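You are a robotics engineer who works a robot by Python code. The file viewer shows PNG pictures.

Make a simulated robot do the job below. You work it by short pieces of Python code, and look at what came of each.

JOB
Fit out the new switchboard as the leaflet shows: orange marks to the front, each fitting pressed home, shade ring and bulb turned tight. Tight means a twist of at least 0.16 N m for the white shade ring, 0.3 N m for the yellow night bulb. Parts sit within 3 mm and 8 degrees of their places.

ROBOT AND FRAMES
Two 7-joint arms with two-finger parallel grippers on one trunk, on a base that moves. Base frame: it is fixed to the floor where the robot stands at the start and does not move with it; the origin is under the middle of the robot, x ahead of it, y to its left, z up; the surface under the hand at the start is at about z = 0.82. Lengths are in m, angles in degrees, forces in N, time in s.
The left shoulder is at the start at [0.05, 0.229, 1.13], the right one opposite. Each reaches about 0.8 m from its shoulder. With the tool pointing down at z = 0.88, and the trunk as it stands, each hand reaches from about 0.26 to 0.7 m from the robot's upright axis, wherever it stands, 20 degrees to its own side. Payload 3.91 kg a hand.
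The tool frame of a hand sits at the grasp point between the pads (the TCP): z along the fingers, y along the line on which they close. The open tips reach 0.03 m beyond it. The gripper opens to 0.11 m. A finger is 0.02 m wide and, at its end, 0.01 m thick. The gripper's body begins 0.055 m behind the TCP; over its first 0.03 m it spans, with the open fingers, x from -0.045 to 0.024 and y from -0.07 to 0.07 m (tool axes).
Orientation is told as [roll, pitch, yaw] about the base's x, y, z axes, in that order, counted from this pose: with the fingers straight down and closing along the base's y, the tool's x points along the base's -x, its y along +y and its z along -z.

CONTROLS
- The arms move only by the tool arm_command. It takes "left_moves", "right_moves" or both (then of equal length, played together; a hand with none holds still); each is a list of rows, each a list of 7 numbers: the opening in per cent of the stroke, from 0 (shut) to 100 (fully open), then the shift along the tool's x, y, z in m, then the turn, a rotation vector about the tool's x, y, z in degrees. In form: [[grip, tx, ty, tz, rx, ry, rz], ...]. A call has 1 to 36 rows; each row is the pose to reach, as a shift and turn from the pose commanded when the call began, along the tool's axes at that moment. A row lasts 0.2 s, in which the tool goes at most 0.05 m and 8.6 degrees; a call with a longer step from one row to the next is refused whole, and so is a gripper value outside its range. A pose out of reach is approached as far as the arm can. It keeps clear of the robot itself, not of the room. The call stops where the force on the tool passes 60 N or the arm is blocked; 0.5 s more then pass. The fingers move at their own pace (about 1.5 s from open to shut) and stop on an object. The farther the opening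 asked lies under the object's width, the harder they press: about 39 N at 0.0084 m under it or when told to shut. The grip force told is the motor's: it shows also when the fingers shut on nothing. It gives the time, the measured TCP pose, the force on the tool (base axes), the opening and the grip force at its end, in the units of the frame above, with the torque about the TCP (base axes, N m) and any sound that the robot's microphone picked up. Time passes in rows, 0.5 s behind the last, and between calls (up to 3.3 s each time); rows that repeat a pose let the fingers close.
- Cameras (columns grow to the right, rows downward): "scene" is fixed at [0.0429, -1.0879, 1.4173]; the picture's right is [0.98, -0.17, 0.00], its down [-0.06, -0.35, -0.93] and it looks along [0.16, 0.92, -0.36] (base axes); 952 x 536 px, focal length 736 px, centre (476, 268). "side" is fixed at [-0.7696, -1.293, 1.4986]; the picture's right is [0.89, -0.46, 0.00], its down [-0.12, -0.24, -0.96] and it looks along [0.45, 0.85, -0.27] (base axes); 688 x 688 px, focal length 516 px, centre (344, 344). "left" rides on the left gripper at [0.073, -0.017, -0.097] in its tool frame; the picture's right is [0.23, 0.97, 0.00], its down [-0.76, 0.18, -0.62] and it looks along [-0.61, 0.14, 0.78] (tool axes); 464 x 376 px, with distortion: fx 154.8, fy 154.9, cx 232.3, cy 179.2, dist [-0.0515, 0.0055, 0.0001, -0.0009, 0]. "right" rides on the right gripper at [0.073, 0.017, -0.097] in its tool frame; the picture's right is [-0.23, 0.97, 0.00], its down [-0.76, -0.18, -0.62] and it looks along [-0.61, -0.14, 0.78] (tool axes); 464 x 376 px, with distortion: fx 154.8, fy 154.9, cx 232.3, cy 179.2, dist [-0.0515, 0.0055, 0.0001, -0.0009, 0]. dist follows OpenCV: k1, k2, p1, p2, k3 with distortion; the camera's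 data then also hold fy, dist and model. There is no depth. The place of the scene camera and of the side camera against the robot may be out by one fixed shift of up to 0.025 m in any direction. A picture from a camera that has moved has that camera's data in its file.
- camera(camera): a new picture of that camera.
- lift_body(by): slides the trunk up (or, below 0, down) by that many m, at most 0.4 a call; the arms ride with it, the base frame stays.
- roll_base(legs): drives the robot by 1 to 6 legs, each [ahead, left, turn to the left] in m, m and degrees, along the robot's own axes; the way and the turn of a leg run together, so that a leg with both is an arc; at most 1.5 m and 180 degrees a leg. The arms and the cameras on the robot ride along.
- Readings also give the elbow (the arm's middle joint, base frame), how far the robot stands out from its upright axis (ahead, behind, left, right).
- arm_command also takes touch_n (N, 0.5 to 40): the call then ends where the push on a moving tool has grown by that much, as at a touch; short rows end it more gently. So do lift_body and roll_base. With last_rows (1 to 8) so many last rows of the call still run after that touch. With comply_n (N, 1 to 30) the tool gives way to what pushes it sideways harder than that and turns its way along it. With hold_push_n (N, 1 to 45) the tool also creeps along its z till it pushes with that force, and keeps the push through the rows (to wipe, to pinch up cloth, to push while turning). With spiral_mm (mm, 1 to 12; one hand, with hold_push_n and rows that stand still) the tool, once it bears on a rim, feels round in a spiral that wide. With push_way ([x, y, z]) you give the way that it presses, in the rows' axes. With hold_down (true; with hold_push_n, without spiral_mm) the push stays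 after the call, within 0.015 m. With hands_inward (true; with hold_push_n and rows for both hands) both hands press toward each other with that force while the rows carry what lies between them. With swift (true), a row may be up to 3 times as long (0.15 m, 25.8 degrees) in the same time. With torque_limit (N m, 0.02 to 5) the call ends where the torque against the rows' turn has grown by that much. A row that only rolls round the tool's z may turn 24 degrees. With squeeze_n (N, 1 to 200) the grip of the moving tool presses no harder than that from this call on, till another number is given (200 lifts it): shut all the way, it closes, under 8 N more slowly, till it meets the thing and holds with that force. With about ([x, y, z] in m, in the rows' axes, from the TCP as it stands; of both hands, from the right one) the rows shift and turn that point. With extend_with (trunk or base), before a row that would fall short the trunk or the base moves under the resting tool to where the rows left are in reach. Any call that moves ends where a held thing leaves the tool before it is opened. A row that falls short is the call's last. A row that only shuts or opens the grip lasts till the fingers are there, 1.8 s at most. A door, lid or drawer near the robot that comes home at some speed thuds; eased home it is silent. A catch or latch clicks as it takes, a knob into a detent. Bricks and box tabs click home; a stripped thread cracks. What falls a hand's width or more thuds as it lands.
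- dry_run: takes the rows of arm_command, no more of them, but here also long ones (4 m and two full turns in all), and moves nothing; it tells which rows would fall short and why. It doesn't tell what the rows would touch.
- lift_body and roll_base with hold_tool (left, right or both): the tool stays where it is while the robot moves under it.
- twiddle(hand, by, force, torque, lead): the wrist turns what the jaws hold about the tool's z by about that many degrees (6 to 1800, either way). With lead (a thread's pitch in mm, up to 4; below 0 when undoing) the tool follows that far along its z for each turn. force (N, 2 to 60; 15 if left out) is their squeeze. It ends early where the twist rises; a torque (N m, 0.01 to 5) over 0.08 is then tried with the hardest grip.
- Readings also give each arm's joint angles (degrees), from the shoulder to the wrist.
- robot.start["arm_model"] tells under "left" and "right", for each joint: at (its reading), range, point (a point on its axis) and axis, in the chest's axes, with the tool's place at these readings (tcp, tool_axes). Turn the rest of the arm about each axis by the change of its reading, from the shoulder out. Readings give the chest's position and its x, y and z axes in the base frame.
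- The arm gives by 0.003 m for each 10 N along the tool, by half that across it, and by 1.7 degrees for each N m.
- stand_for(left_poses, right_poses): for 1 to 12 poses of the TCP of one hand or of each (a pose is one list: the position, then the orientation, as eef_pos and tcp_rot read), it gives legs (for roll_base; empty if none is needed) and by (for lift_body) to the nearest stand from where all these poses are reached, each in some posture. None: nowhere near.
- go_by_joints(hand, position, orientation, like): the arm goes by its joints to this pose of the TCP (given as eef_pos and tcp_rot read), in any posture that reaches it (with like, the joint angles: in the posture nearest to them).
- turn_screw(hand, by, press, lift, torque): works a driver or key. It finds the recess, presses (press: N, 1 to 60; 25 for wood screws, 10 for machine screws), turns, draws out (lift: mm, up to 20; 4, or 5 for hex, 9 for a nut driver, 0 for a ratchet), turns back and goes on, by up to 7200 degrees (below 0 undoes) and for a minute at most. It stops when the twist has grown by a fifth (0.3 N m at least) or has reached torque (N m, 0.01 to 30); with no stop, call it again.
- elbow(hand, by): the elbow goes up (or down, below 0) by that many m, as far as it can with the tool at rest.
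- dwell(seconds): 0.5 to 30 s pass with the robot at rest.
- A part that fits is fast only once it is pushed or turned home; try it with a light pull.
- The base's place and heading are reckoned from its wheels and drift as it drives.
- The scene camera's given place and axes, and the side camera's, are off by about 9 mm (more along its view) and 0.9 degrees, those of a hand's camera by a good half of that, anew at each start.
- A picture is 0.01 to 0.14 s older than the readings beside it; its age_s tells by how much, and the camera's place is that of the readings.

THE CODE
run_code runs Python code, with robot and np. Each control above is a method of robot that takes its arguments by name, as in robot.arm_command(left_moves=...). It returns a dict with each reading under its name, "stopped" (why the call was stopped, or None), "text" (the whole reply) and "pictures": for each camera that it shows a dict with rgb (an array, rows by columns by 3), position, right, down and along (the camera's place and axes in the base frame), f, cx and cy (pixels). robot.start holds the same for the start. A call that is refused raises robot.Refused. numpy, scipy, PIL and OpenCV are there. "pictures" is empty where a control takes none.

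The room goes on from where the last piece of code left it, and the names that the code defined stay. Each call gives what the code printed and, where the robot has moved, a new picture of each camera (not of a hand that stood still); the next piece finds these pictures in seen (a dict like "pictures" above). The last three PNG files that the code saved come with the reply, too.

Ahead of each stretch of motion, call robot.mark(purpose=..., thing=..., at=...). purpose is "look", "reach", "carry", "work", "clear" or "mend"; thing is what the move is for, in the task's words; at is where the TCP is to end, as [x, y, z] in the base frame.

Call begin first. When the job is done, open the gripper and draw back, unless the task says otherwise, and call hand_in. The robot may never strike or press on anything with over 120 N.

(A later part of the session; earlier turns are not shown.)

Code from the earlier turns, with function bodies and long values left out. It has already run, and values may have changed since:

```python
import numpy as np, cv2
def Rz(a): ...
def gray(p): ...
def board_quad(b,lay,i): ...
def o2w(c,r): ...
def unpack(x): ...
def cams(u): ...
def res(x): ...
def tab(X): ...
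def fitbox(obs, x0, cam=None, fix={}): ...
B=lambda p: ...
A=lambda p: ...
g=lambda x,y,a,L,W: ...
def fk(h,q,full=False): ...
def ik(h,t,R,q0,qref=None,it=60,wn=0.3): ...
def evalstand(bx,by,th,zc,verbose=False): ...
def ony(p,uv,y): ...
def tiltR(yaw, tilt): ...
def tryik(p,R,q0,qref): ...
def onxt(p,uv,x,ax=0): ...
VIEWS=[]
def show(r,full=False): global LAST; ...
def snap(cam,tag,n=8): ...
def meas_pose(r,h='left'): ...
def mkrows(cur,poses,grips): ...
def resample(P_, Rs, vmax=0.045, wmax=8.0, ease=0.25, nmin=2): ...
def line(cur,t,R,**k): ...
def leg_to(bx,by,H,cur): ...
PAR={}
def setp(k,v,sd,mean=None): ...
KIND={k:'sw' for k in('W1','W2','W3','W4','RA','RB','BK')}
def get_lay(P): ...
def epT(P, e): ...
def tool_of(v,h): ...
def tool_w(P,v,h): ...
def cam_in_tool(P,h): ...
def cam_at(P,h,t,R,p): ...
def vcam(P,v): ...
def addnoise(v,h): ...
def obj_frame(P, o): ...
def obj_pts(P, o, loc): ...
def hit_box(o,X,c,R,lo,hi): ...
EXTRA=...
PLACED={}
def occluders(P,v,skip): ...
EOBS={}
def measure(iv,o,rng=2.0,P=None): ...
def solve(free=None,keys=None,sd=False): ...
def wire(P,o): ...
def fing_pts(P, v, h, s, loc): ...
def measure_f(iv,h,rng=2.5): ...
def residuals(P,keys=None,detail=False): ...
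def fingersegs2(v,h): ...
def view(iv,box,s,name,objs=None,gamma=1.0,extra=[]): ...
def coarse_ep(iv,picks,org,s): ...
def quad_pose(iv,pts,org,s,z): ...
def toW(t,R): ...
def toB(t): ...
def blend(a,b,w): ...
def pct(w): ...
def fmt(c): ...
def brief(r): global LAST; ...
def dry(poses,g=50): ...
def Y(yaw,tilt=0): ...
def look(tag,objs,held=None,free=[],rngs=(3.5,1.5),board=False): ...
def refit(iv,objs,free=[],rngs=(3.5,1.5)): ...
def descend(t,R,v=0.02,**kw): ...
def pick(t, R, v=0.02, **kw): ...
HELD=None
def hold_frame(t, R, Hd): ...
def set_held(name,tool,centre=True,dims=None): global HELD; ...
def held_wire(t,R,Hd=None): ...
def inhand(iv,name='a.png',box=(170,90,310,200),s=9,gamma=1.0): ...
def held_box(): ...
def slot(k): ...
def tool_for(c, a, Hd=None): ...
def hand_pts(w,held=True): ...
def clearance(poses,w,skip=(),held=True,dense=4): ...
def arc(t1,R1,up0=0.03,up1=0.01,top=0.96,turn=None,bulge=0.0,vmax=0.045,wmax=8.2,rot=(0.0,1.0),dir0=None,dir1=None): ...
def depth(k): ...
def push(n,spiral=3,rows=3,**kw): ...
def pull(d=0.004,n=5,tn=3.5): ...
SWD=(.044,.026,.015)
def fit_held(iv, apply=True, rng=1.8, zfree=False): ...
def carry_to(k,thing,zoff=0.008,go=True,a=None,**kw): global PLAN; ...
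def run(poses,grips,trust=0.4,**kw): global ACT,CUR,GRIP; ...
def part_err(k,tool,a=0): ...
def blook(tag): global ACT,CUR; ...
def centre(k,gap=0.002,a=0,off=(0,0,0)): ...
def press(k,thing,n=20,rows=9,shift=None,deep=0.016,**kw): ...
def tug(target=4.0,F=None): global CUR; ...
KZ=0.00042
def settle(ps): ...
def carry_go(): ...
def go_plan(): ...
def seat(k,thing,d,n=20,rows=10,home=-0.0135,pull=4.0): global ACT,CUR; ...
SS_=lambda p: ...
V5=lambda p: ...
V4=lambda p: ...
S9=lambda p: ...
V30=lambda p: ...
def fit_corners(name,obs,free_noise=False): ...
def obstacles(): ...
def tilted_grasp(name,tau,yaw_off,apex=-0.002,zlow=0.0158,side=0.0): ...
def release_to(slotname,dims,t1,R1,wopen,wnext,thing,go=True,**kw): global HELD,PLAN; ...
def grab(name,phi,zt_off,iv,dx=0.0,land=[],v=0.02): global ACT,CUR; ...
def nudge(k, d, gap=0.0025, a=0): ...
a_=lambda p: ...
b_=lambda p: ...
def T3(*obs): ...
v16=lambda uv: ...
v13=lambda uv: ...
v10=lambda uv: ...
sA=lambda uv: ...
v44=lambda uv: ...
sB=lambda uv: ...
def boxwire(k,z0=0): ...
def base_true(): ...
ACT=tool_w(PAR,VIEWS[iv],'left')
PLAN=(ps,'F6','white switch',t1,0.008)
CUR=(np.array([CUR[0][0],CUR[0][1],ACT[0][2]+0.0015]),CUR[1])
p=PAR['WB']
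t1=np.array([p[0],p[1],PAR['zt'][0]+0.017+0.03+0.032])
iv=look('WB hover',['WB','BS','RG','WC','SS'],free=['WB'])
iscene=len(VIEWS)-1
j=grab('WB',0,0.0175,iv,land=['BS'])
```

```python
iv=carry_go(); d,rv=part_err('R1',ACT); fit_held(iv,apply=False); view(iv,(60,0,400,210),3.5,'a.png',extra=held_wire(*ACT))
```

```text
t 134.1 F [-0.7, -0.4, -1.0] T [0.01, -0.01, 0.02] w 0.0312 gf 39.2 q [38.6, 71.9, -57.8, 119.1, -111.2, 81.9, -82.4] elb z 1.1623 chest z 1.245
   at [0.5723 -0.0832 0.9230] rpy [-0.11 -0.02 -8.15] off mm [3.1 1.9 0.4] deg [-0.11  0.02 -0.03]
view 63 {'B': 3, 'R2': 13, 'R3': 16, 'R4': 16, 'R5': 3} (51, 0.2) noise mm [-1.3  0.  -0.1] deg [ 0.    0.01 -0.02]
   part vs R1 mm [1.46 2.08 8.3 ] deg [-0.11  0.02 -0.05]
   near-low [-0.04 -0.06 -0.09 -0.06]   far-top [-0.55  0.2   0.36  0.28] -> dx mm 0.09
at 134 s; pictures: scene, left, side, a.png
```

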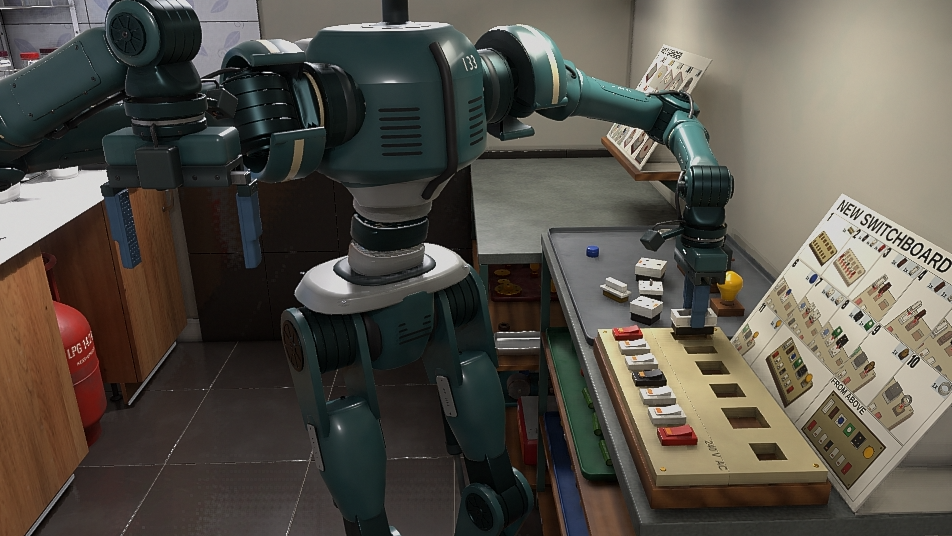

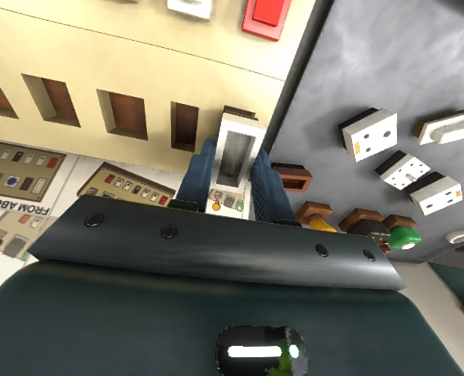

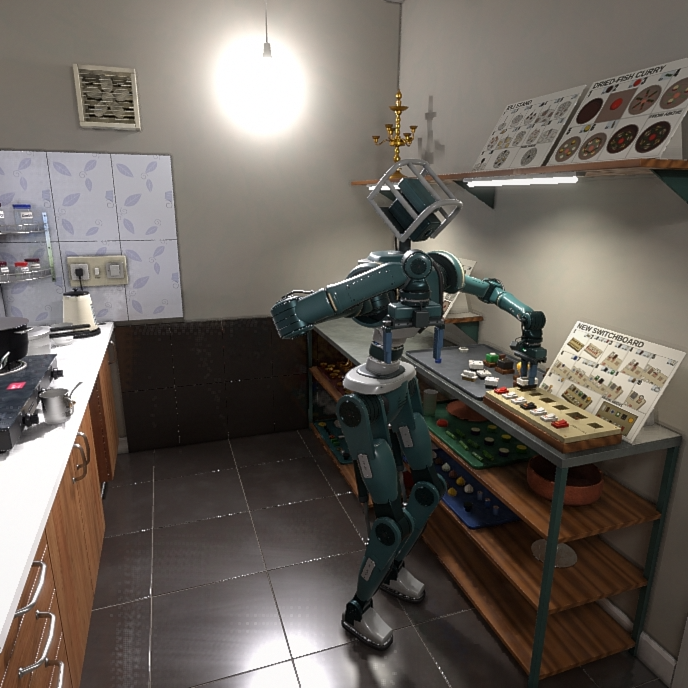

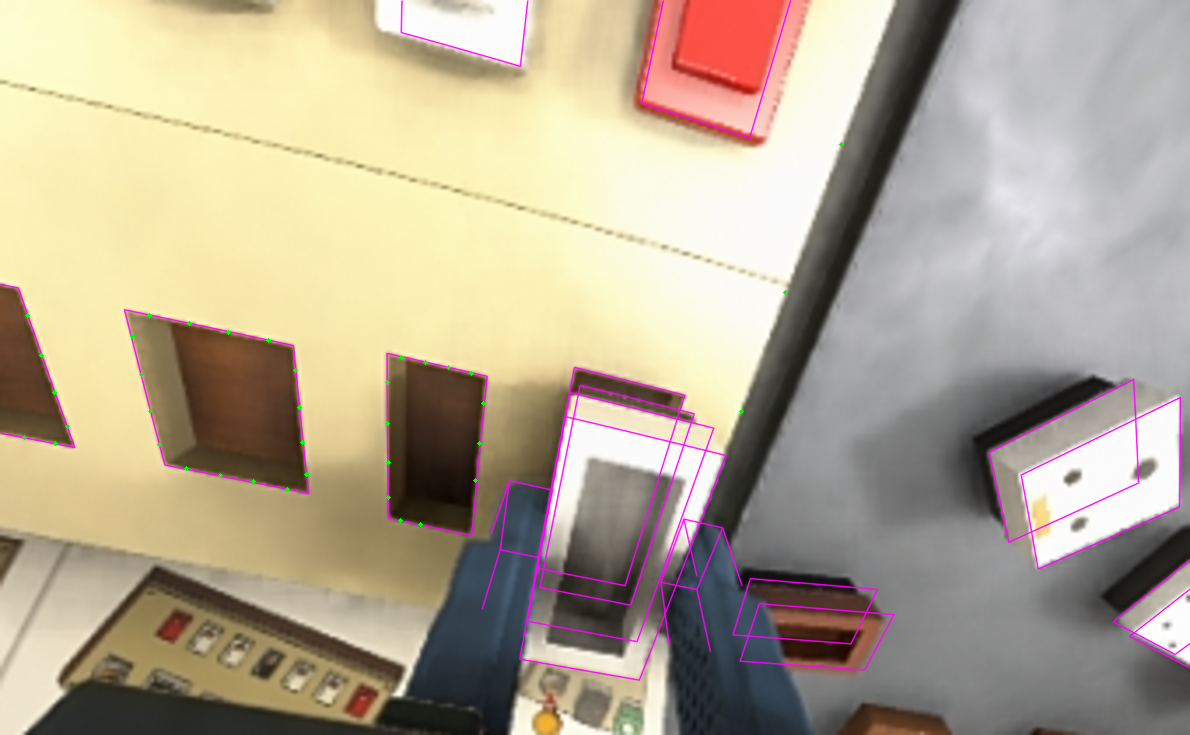

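```python
def tug(target=4.0,F=None,extra=0.0):
    global CUR
    F=LAST['left_force'][2] if F is None else F
    z=ACT[0][2]; CUR=(CUR[0].copy(),CUR[1]); CUR[0][2]=z-F*KZ-extra
    p=(np.array([CUR[0][0],CUR[0][1],z+target*KZ]),CUR[1]); mid=blend(CUR,p,0.75); z0=toW(*meas_pose(LAST))[0][2]
    r=run([mid,p,p],0,trust=0.0); f=r['left_force'][2]; rise=ACT[0][2]-z0
    print('   pull %.1f N, rose %.1f mm'%(f,rise*1000)); CUR=(np.array([p[0][0],p[0][1],ACT[0][2]-f*KZ]),CUR[1]); return f,rise
centre('R1',gap=0.004)
iv=blook('R1 centred'); d,rv=part_err('R1',ACT)
if np.hypot(d[0],d[1])<0.002 and d[2]>0.0015: f=seat('R1','white fuse base',d,rows=10,pull=5)
```

```text
t 135.0 F [1.0, 0.6, -0.4] T [0.02, 0.04, 0.0] w 0.0312 gf 39.0 q [38.4, 71.0, -58.1, 118.4, -111.9, 81.7, -82.2] elb z 1.16 chest z 1.245
   at [0.5714 -0.0855 0.9183] rpy [-0.13  0.03 -8.13] off mm [ 2.2 -0.4 -0.3] deg [-0.1   0.07 -0.01]
view 64 {'B': 3, 'R2': 12, 'R3': 16, 'R4': 16, 'R5': 3} (50, 0.24) noise mm [-1.8 -0.4 -0.3] deg [-0.01  0.01 -0.02]
   part vs R1 mm [ 0.42 -0.72  3.38] deg [-0.14  0.07 -0.04]
t 137.1 F [0.4, 4.1, 18.5] T [0.14, 0.12, 0.02] w 0.0312 gf 38.8 q [36.7, 70.0, -59.1, 116.7, -113.9, 79.5, -82.6] elb z 1.1523 chest z 1.2446 left_mean force: [0.17, 3.16, 12.98] heard: snap
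   at [0.5705 -0.0854 0.9011] rpy [-0.2  -0.08 -8.09] off mm [  1.2  -0.3 -16.8] deg [-0.18 -0.04  0.03]
view 65 {'B': 3, 'R2': 11, 'R3': 16, 'R4': 14} (44, 0.19) noise mm [-0.9  0.4 -0.6] deg [ 0.01  0.   -0.03]
   part vs R1 mm [  0.37   0.13 -14.03] deg [-0.19 -0.05 -0.01]
t 137.8 F [0.5, 3.3, -2.8] T [-0.09, -0.04, 0.0] w 0.0312 gf 38.9 q [36.8, 70.1, -59.1, 117.0, -113.9, 79.6, -82.4] elb z 1.1523 chest z 1.2433
   at [0.5705 -0.0854 0.9012] rpy [-0.2  -0.07 -8.09] off mm [ 0.9 -0.5 -1.5] deg [-0.14 -0.02  0.02]
   pull -2.8 N, rose 0.0 mm
at 138 s; pictures: scene, left, side, a.png
```

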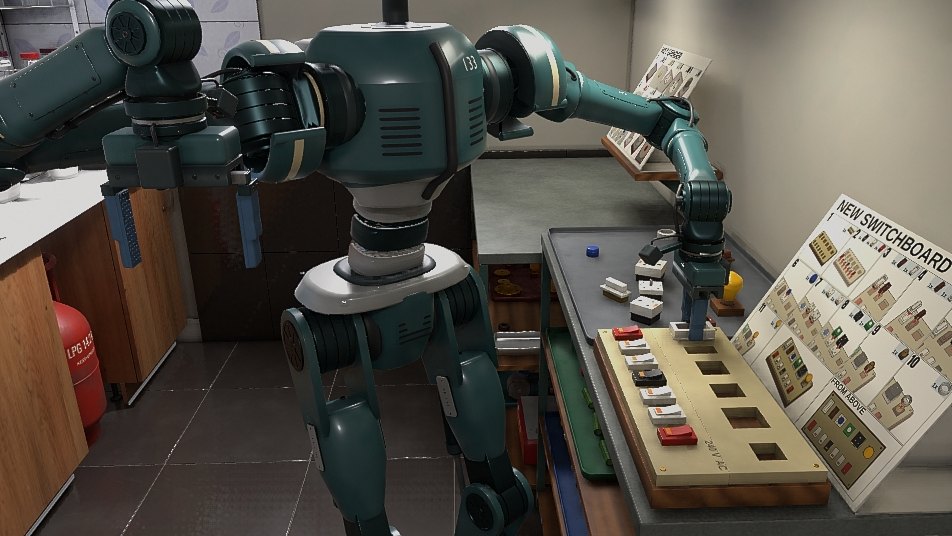

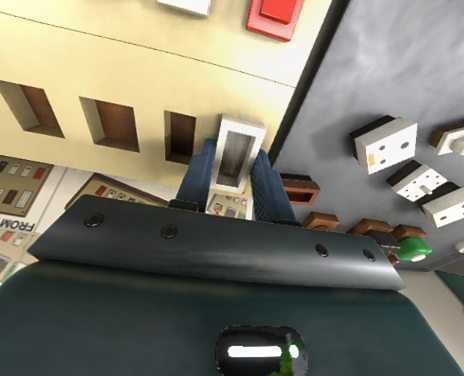

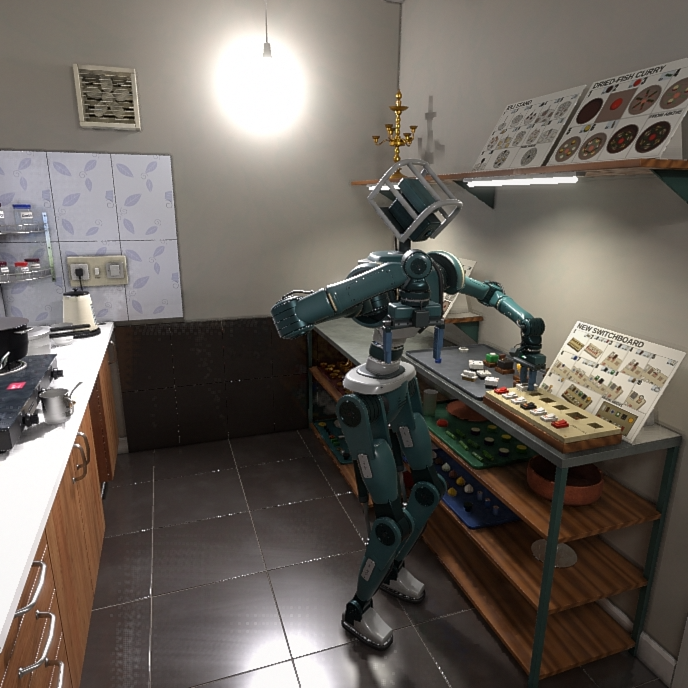

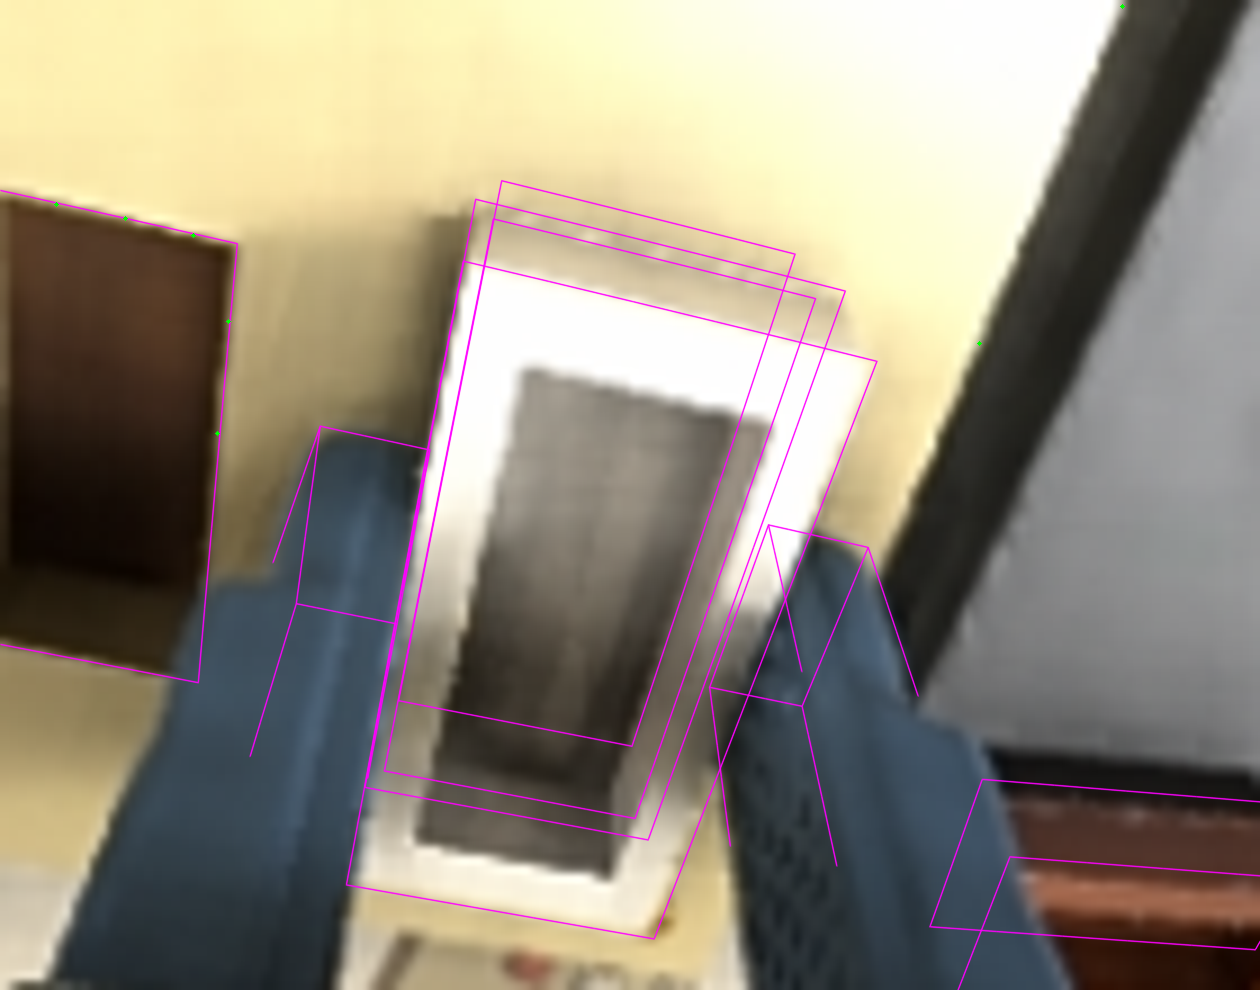

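```python
view(65,(270,150,340,220),12,'a.png',gamma=0.7)
view(52,(0,0,464,376),2.5,'b.png',gamma=0.7)
view(iscene,(670,290,740,345),14,'c.png',gamma=0.7)
```

```text
at 138 s; pictures: a.png, b.png, c.png
```

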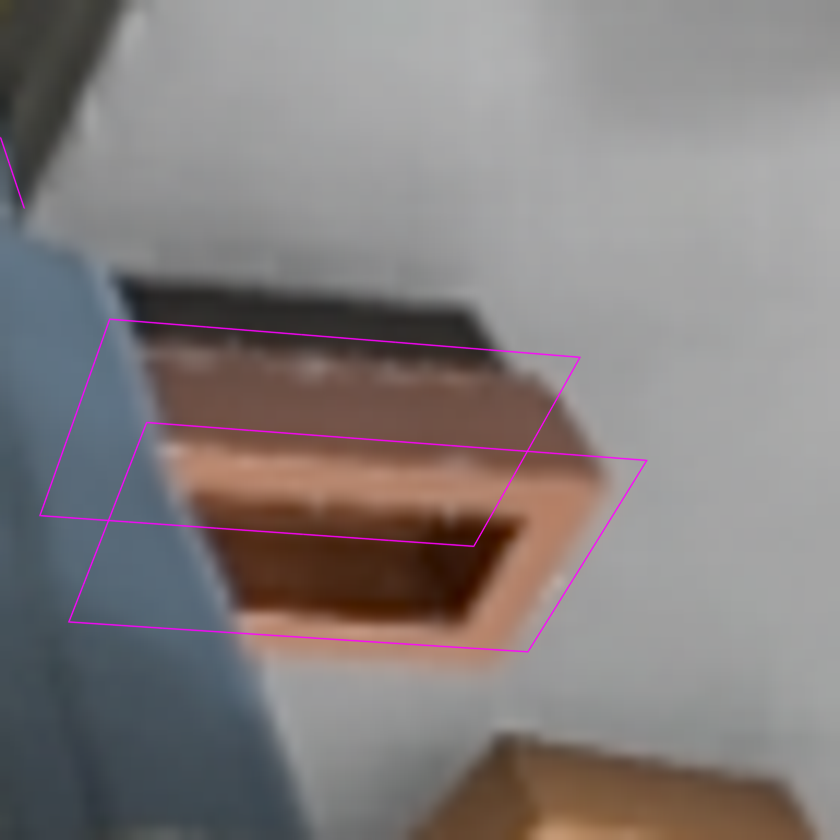

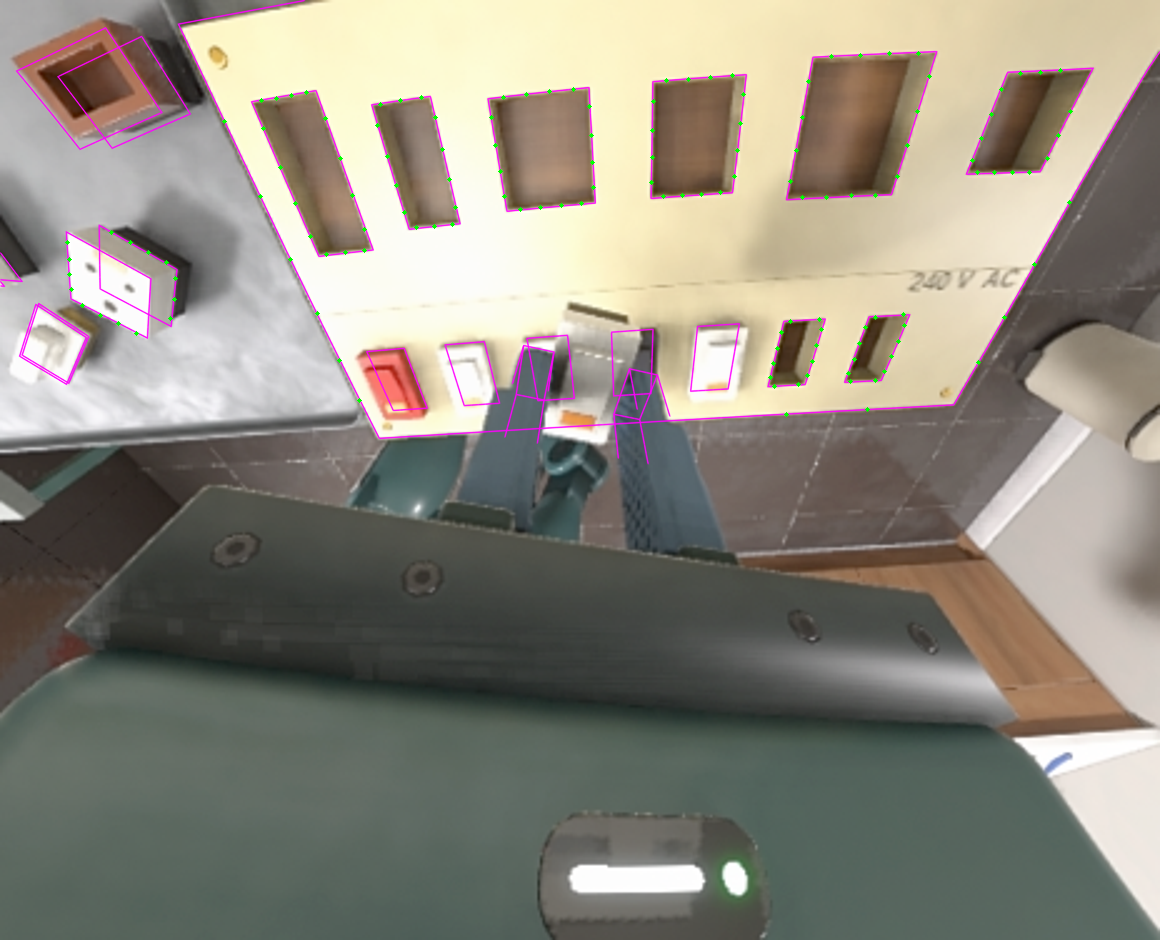

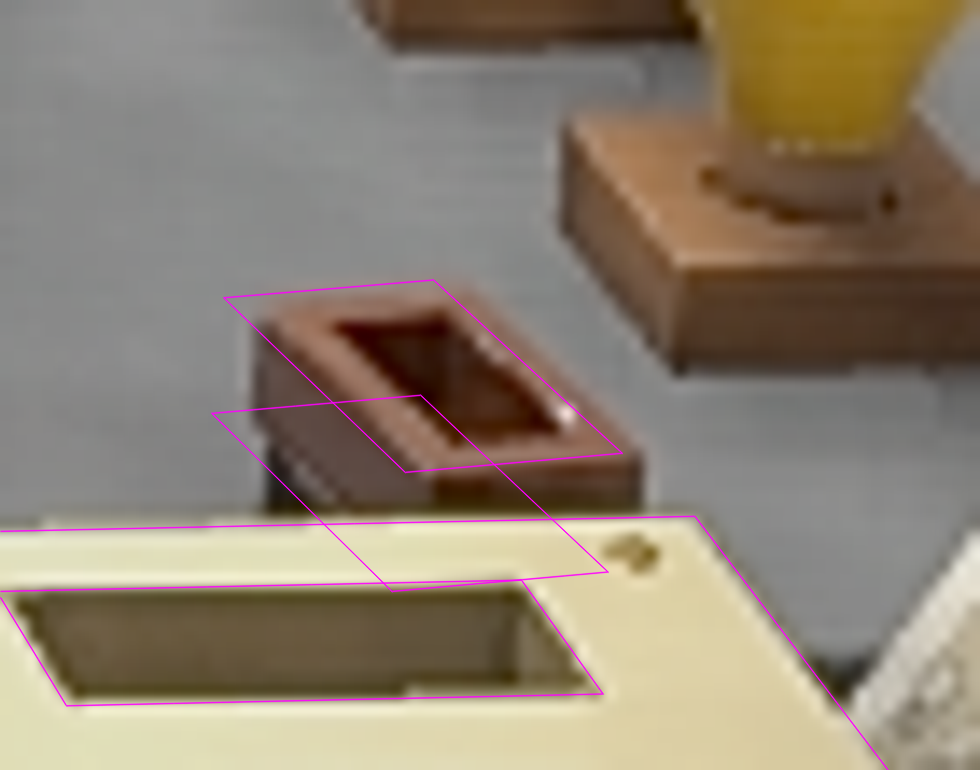

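```python
setp('BB',[0.6302,-0.0035,90],[.003,.003,3])
for rg in (2.5,1.5):
    for i in (52,63,64,65): print(measure(i,'BB',rng=rg),end=' ')
    print(solve(['BB'],[k for k in EOBS if k[1]=='BB']),PAR['BB'])
view(65,(270,150,340,220),12,'a.png',gamma=0.7)
view(52,(0,0,100,80),10,'b.png',gamma=0.7)
p=PAR['BB']; t1=np.array([p[0],p[1],PAR['zt'][0]+0.0175+0.03+0.036]); 
WBD=(.0647,.0328,.0175)
HELD_WB=HELD
release_to('R1',WBD,t1,Y(p[2]),0.043,0.048,'brown fuse base',go=False,top=0.945,up0=0.025,turn=98,rot=(0.0,0.95))
```

```text
1 3 3 5 (12, 0.12) [ 6.29127359e-01 -1.95250182e-03  8.94199541e+01]
1 3 3 4 (11, 0.17) [ 6.29283413e-01 -1.88329634e-03  8.93908529e+01]
15 {'R1': (4.9, 0), 'board': (8.4, 0), 'BB': (24.6, 14), 'leaflet': (36.1, 14), 'BU': (53.6, 14)} every row is in reach
at 138 s; pictures: scene, side, a.png, b.png
```

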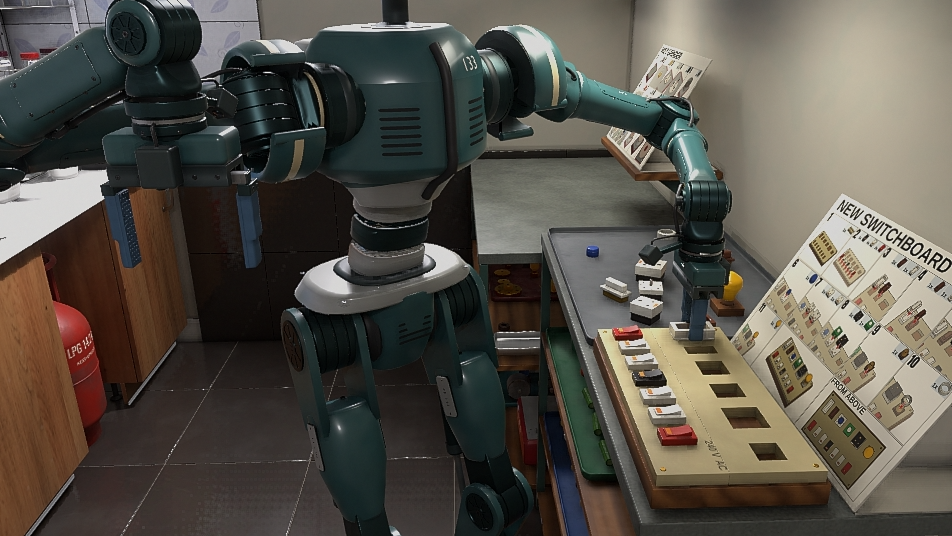

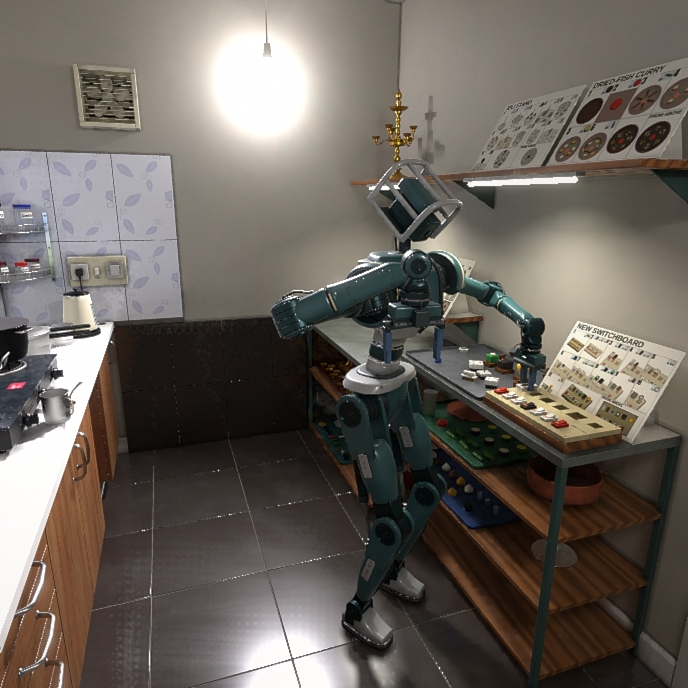

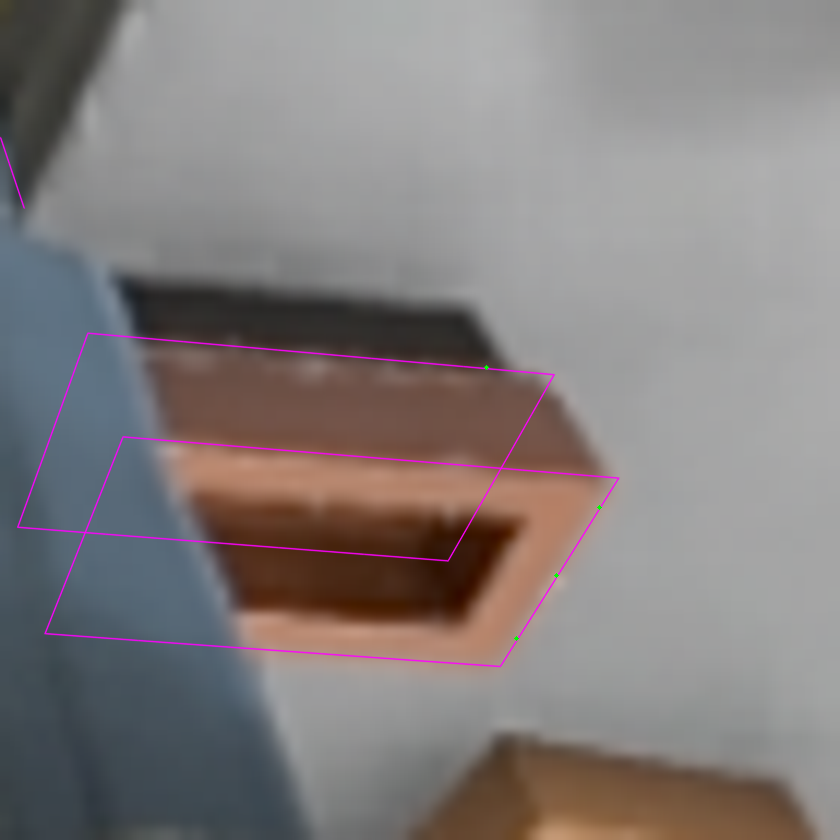

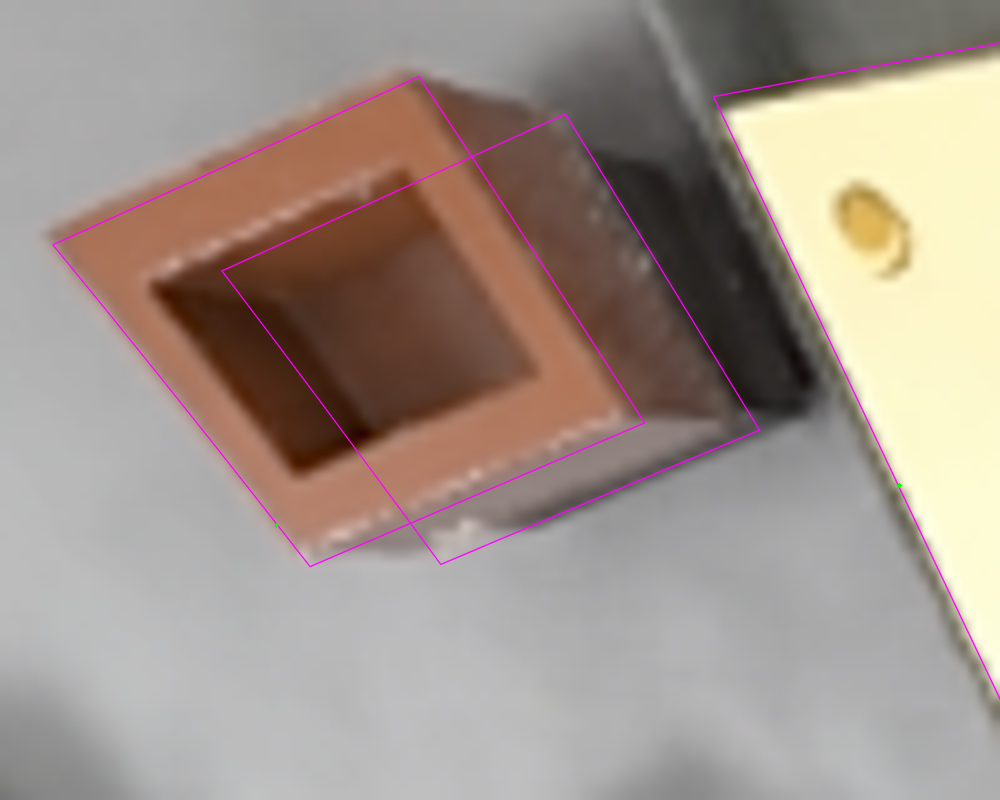

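```python
ps=PLAN[0]; print(clearance([ps[-1],(ps[-1][0]-[0,0,0.036],ps[-1][1])],0.048,skip=('R1','board')))
go_plan()
iv=look('BB hover',['BB','SS','RG','BS','B','R2','R3'],free=['BB'])
view(iv,(120,20,350,210),5,'a.png',gamma=0.8)
```

```text
{'BB': (10.0, 1), 'leaflet': (24.2, 1), 'BU': (39.1, 1), 'SS': (48.5, 1), 'F1': (78.3, 0)}
t 142.0 F [-0.5, -0.4, 0.0] T [0.0, -0.03, 0.01] w 0.0473 gf 0.0 q [27.6, 89.1, -56.3, 117.4, -104.7, 65.2, 2.0] elb z 1.2308 chest z 1.2436
   at [0.6299 -0.0020 0.9095] rpy [ 1.500e-01 -6.000e-02  8.935e+01] off mm [ 0.6 -0.1  0.9] deg [ 0.06  0.15 -0.04]
view 66 {'BB': 12, 'SS': 1, 'B': 6, 'R2': 1} (31, 0.13) noise mm [-0.7 -0.6 -0.1] deg [0.   0.   0.02] ('BB', [0.6302, -0.0019, 89.5826])
at 142 s; pictures: scene, left, side, a.png
```

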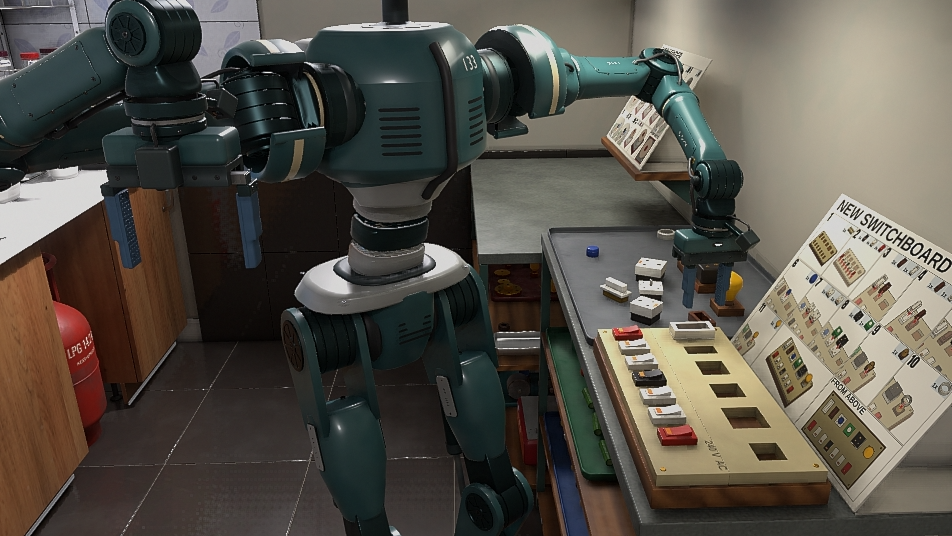

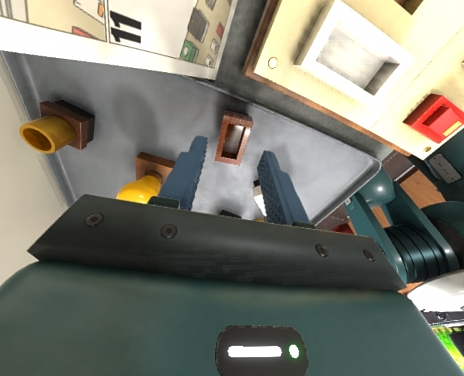

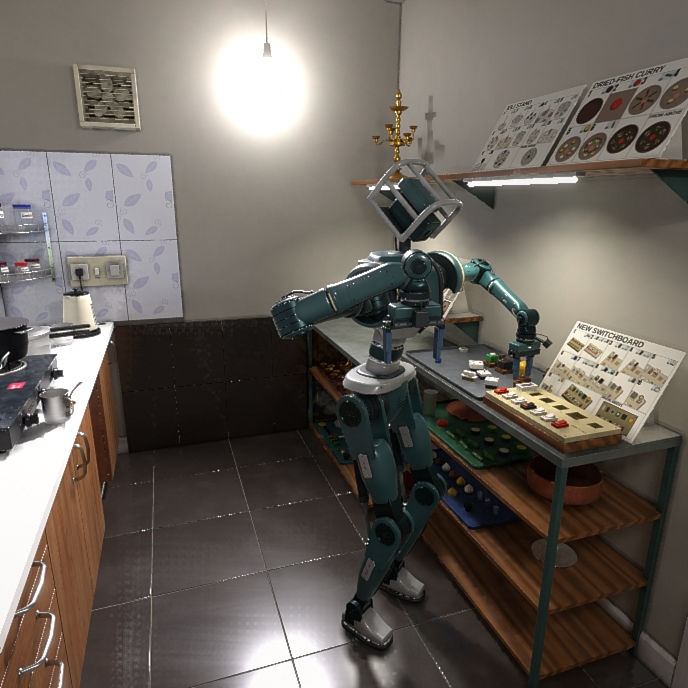

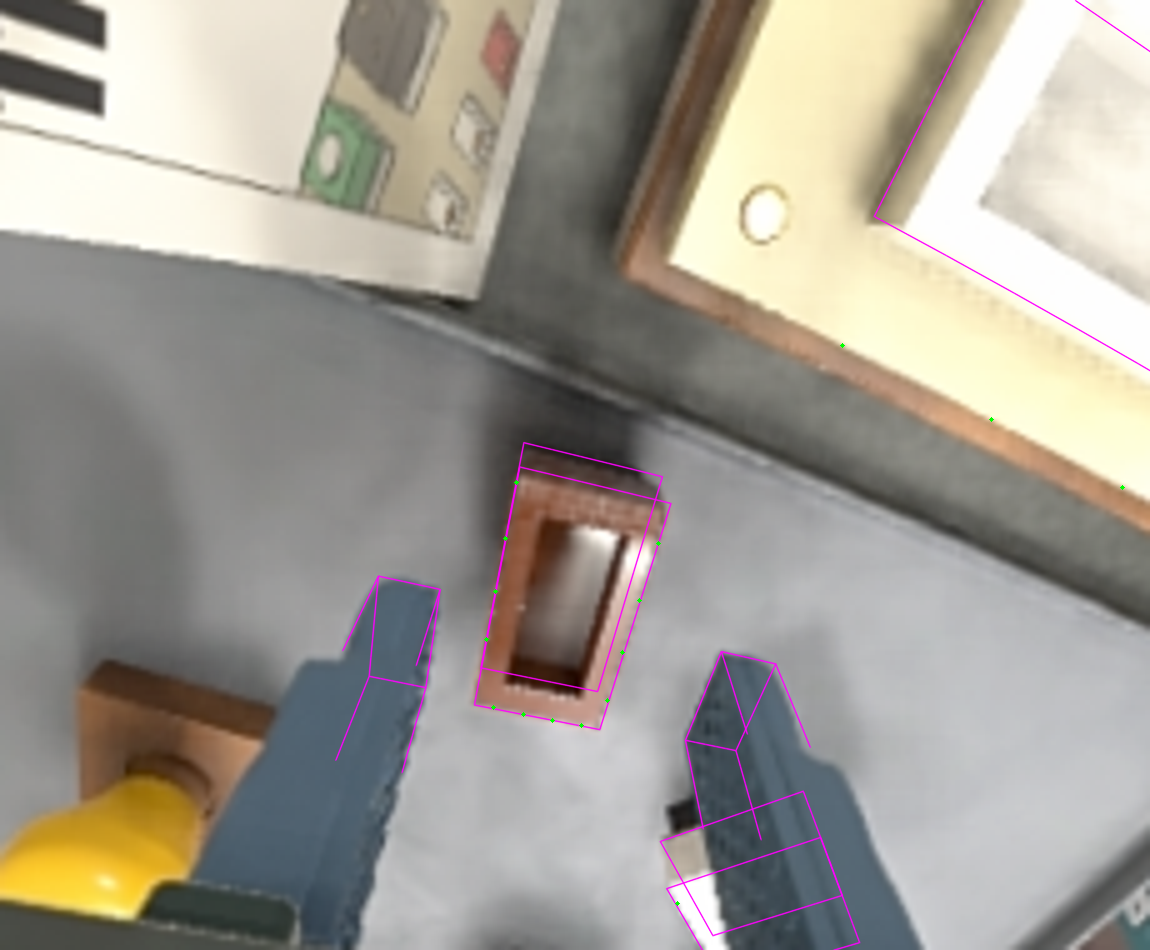

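```python
PAR['dBB']=np.array([0.0502,0.0284,0.0148,0.0309]); PAR['BB'][1]+=0.0005
j=grab('BB',0,0.0175,iv,land=['B'])
fit_held(j,rng=2.5); inhand(j,box=(150,70,330,210),s=7,gamma=0.7)
carry_to('R2','brown fuse base',go=False,top=0.965,up0=0.045,turn=-98,rot=(0.0,0.95)); print(PLAN[3])
```

```text
t 144.1 F [0.2, -0.1, 0.4] T [-0.02, -0.01, 0.01] w 0.0271 gf 38.9 q [25.0, 85.2, -58.4, 113.2, -108.7, 61.8, 2.5] elb z 1.209 chest z 1.2436 left_mean force: [0.2, 0.04, 0.17]
   at [0.6317 -0.0011 0.8719] rpy [ 0.22 -0.11 89.86] off mm [ 1.5  0.3 -0.6] deg [0.11 0.22 0.28]
view 67 {'B': 6} (6, 0.26) noise mm [-0.1 -0.4 -0. ] deg [-0.   -0.    0.02]
held BB [-0.   0.  46.8]
   near-low [-0.65 -0.45 -0.5 ]   far-top [-0.56 -0.73 -0.46 -0.36] -> dx mm -0.5
16 {'board': (8.0, 15), 'R1': (10.2, 15), 'leaflet': (18.9, 0), 'BU': (39.2, 0), 'SS': (51.9, 1)} every row is in reach
[ 0.56283441 -0.13276759  0.92168957]
at 144 s; pictures: scene, left, side, a.png
```

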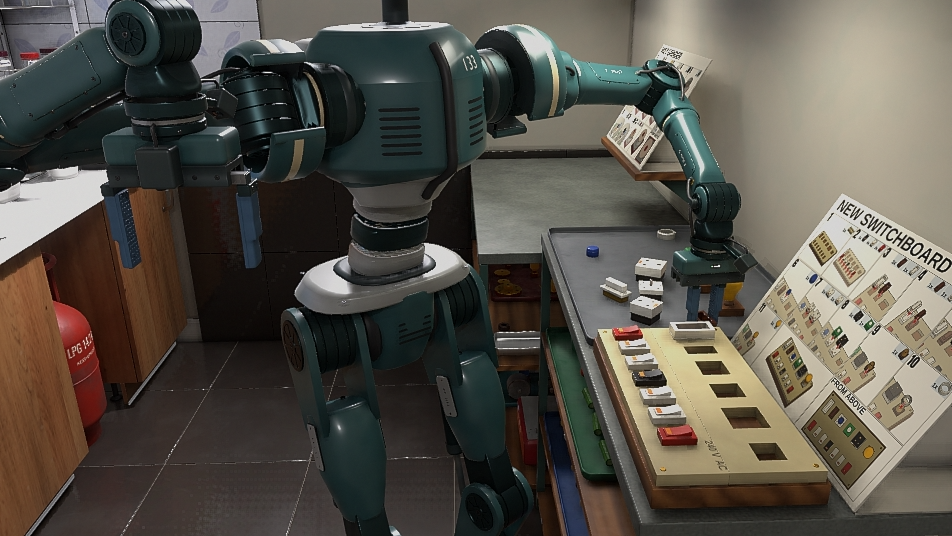

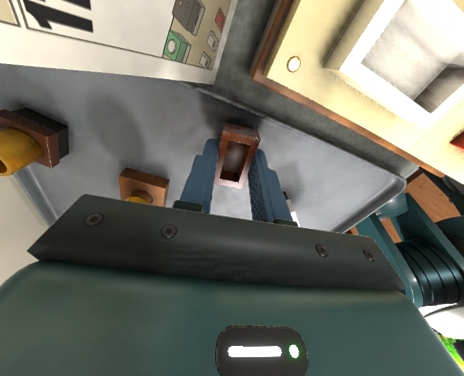

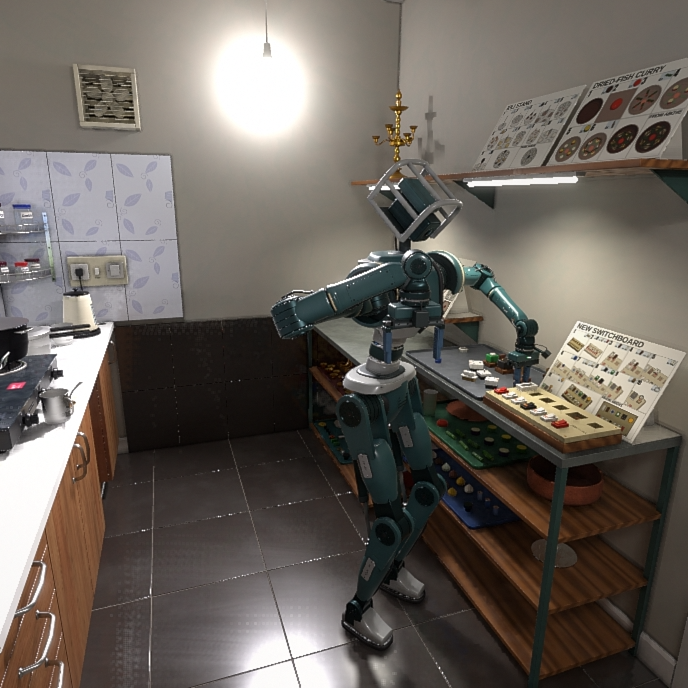

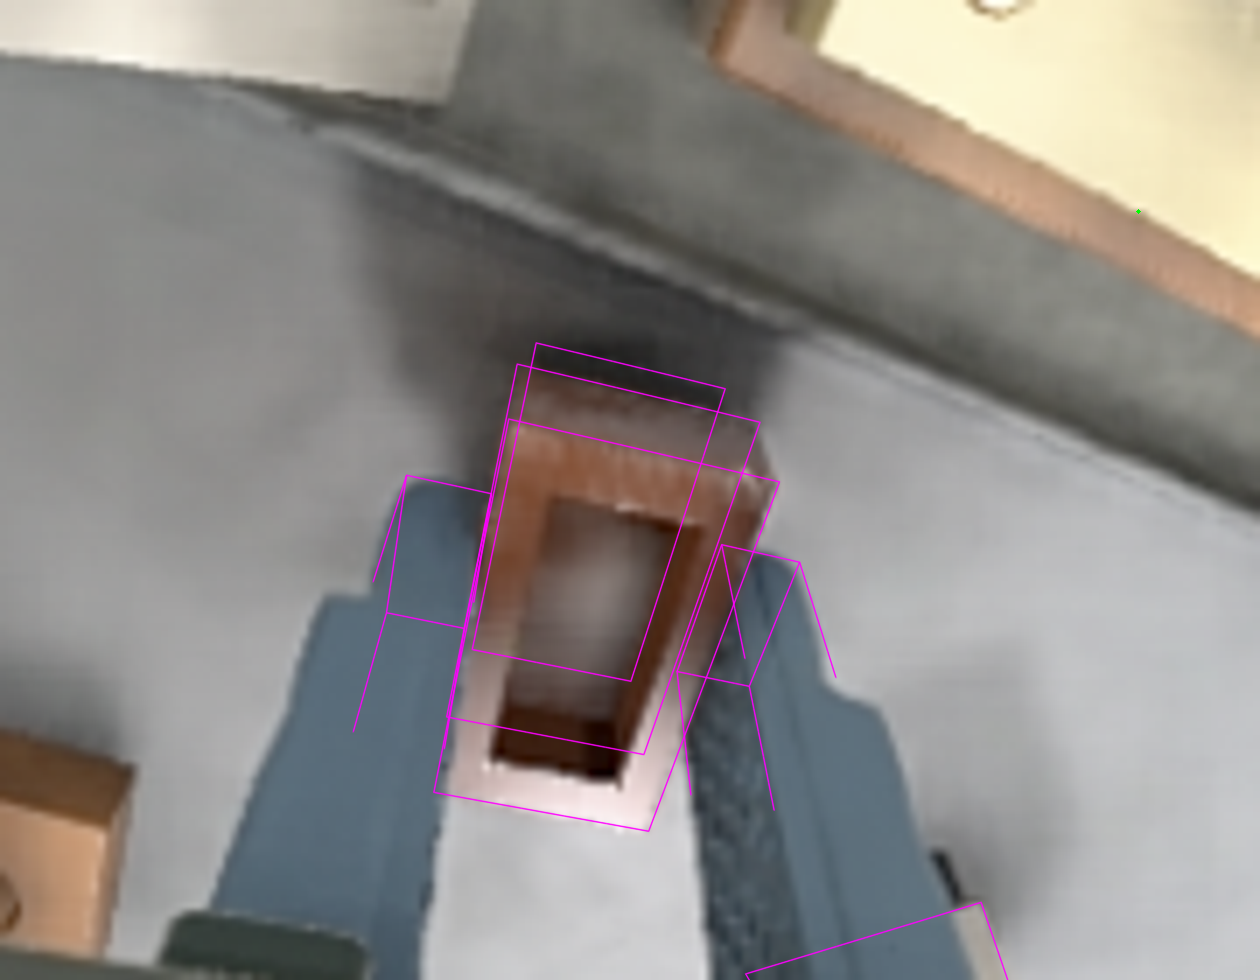

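```python
iv=carry_go(); d,rv=part_err('R2',ACT); fit_held(iv,apply=False,rng=2.0)
if np.hypot(d[0],d[1])>0.0015:
    centre('R2',gap=0.004); iv=blook('R2 centred'); d,rv=part_err('R2',ACT)
inhand(iv,box=(150,70,330,210),s=7,gamma=0.8)
```

```text
t 148.2 F [-0.1, -0.5, -0.4] T [0.0, 0.0, 0.04] w 0.0271 gf 39.2 q [42.9, 61.3, -58.1, 112.6, -113.4, 88.2, -81.0] elb z 1.1294 chest z 1.243
   at [0.5619 -0.1328 0.9205] rpy [ 0.26 -0.12 -7.95] off mm [-0.9 -0.  -1.2] deg [ 0.25 -0.04  0.16]
view 68 {'B': 4, 'R3': 14, 'R4': 16, 'R5': 12} (46, 0.29) noise mm [-1.   0.9  0.2] deg [-0.02  0.01  0.02]
   part vs R2 mm [-1.98  0.83  7.03] deg [ 0.24 -0.    0.17]
   near-low [ 0.04  0.07  0.03 -0.02]   far-top [0.29 0.19 0.27 0.18] -> dx mm 0.13
t 149.0 F [-0.5, -0.5, -1.5] T [0.0, -0.02, 0.0] w 0.0271 gf 39.2 q [42.8, 61.0, -58.2, 111.7, -113.6, 87.8, -81.5] elb z 1.1297 chest z 1.243
   at [0.5643 -0.1336 0.9180] rpy [ 0.3  -0.12 -7.98] off mm [ 1.5 -0.7  0.3] deg [ 0.25 -0.05  0.11]
view 69 {'B': 4, 'R3': 14, 'R4': 16, 'R5': 11} (45, 0.27) noise mm [-1.1  0.2 -0.3] deg [-0.02  0.01  0.01]
   part vs R2 mm [ 0.49 -0.37  4.04] deg [ 0.28 -0.01  0.15]
at 149 s; pictures: scene, left, side, a.png
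```

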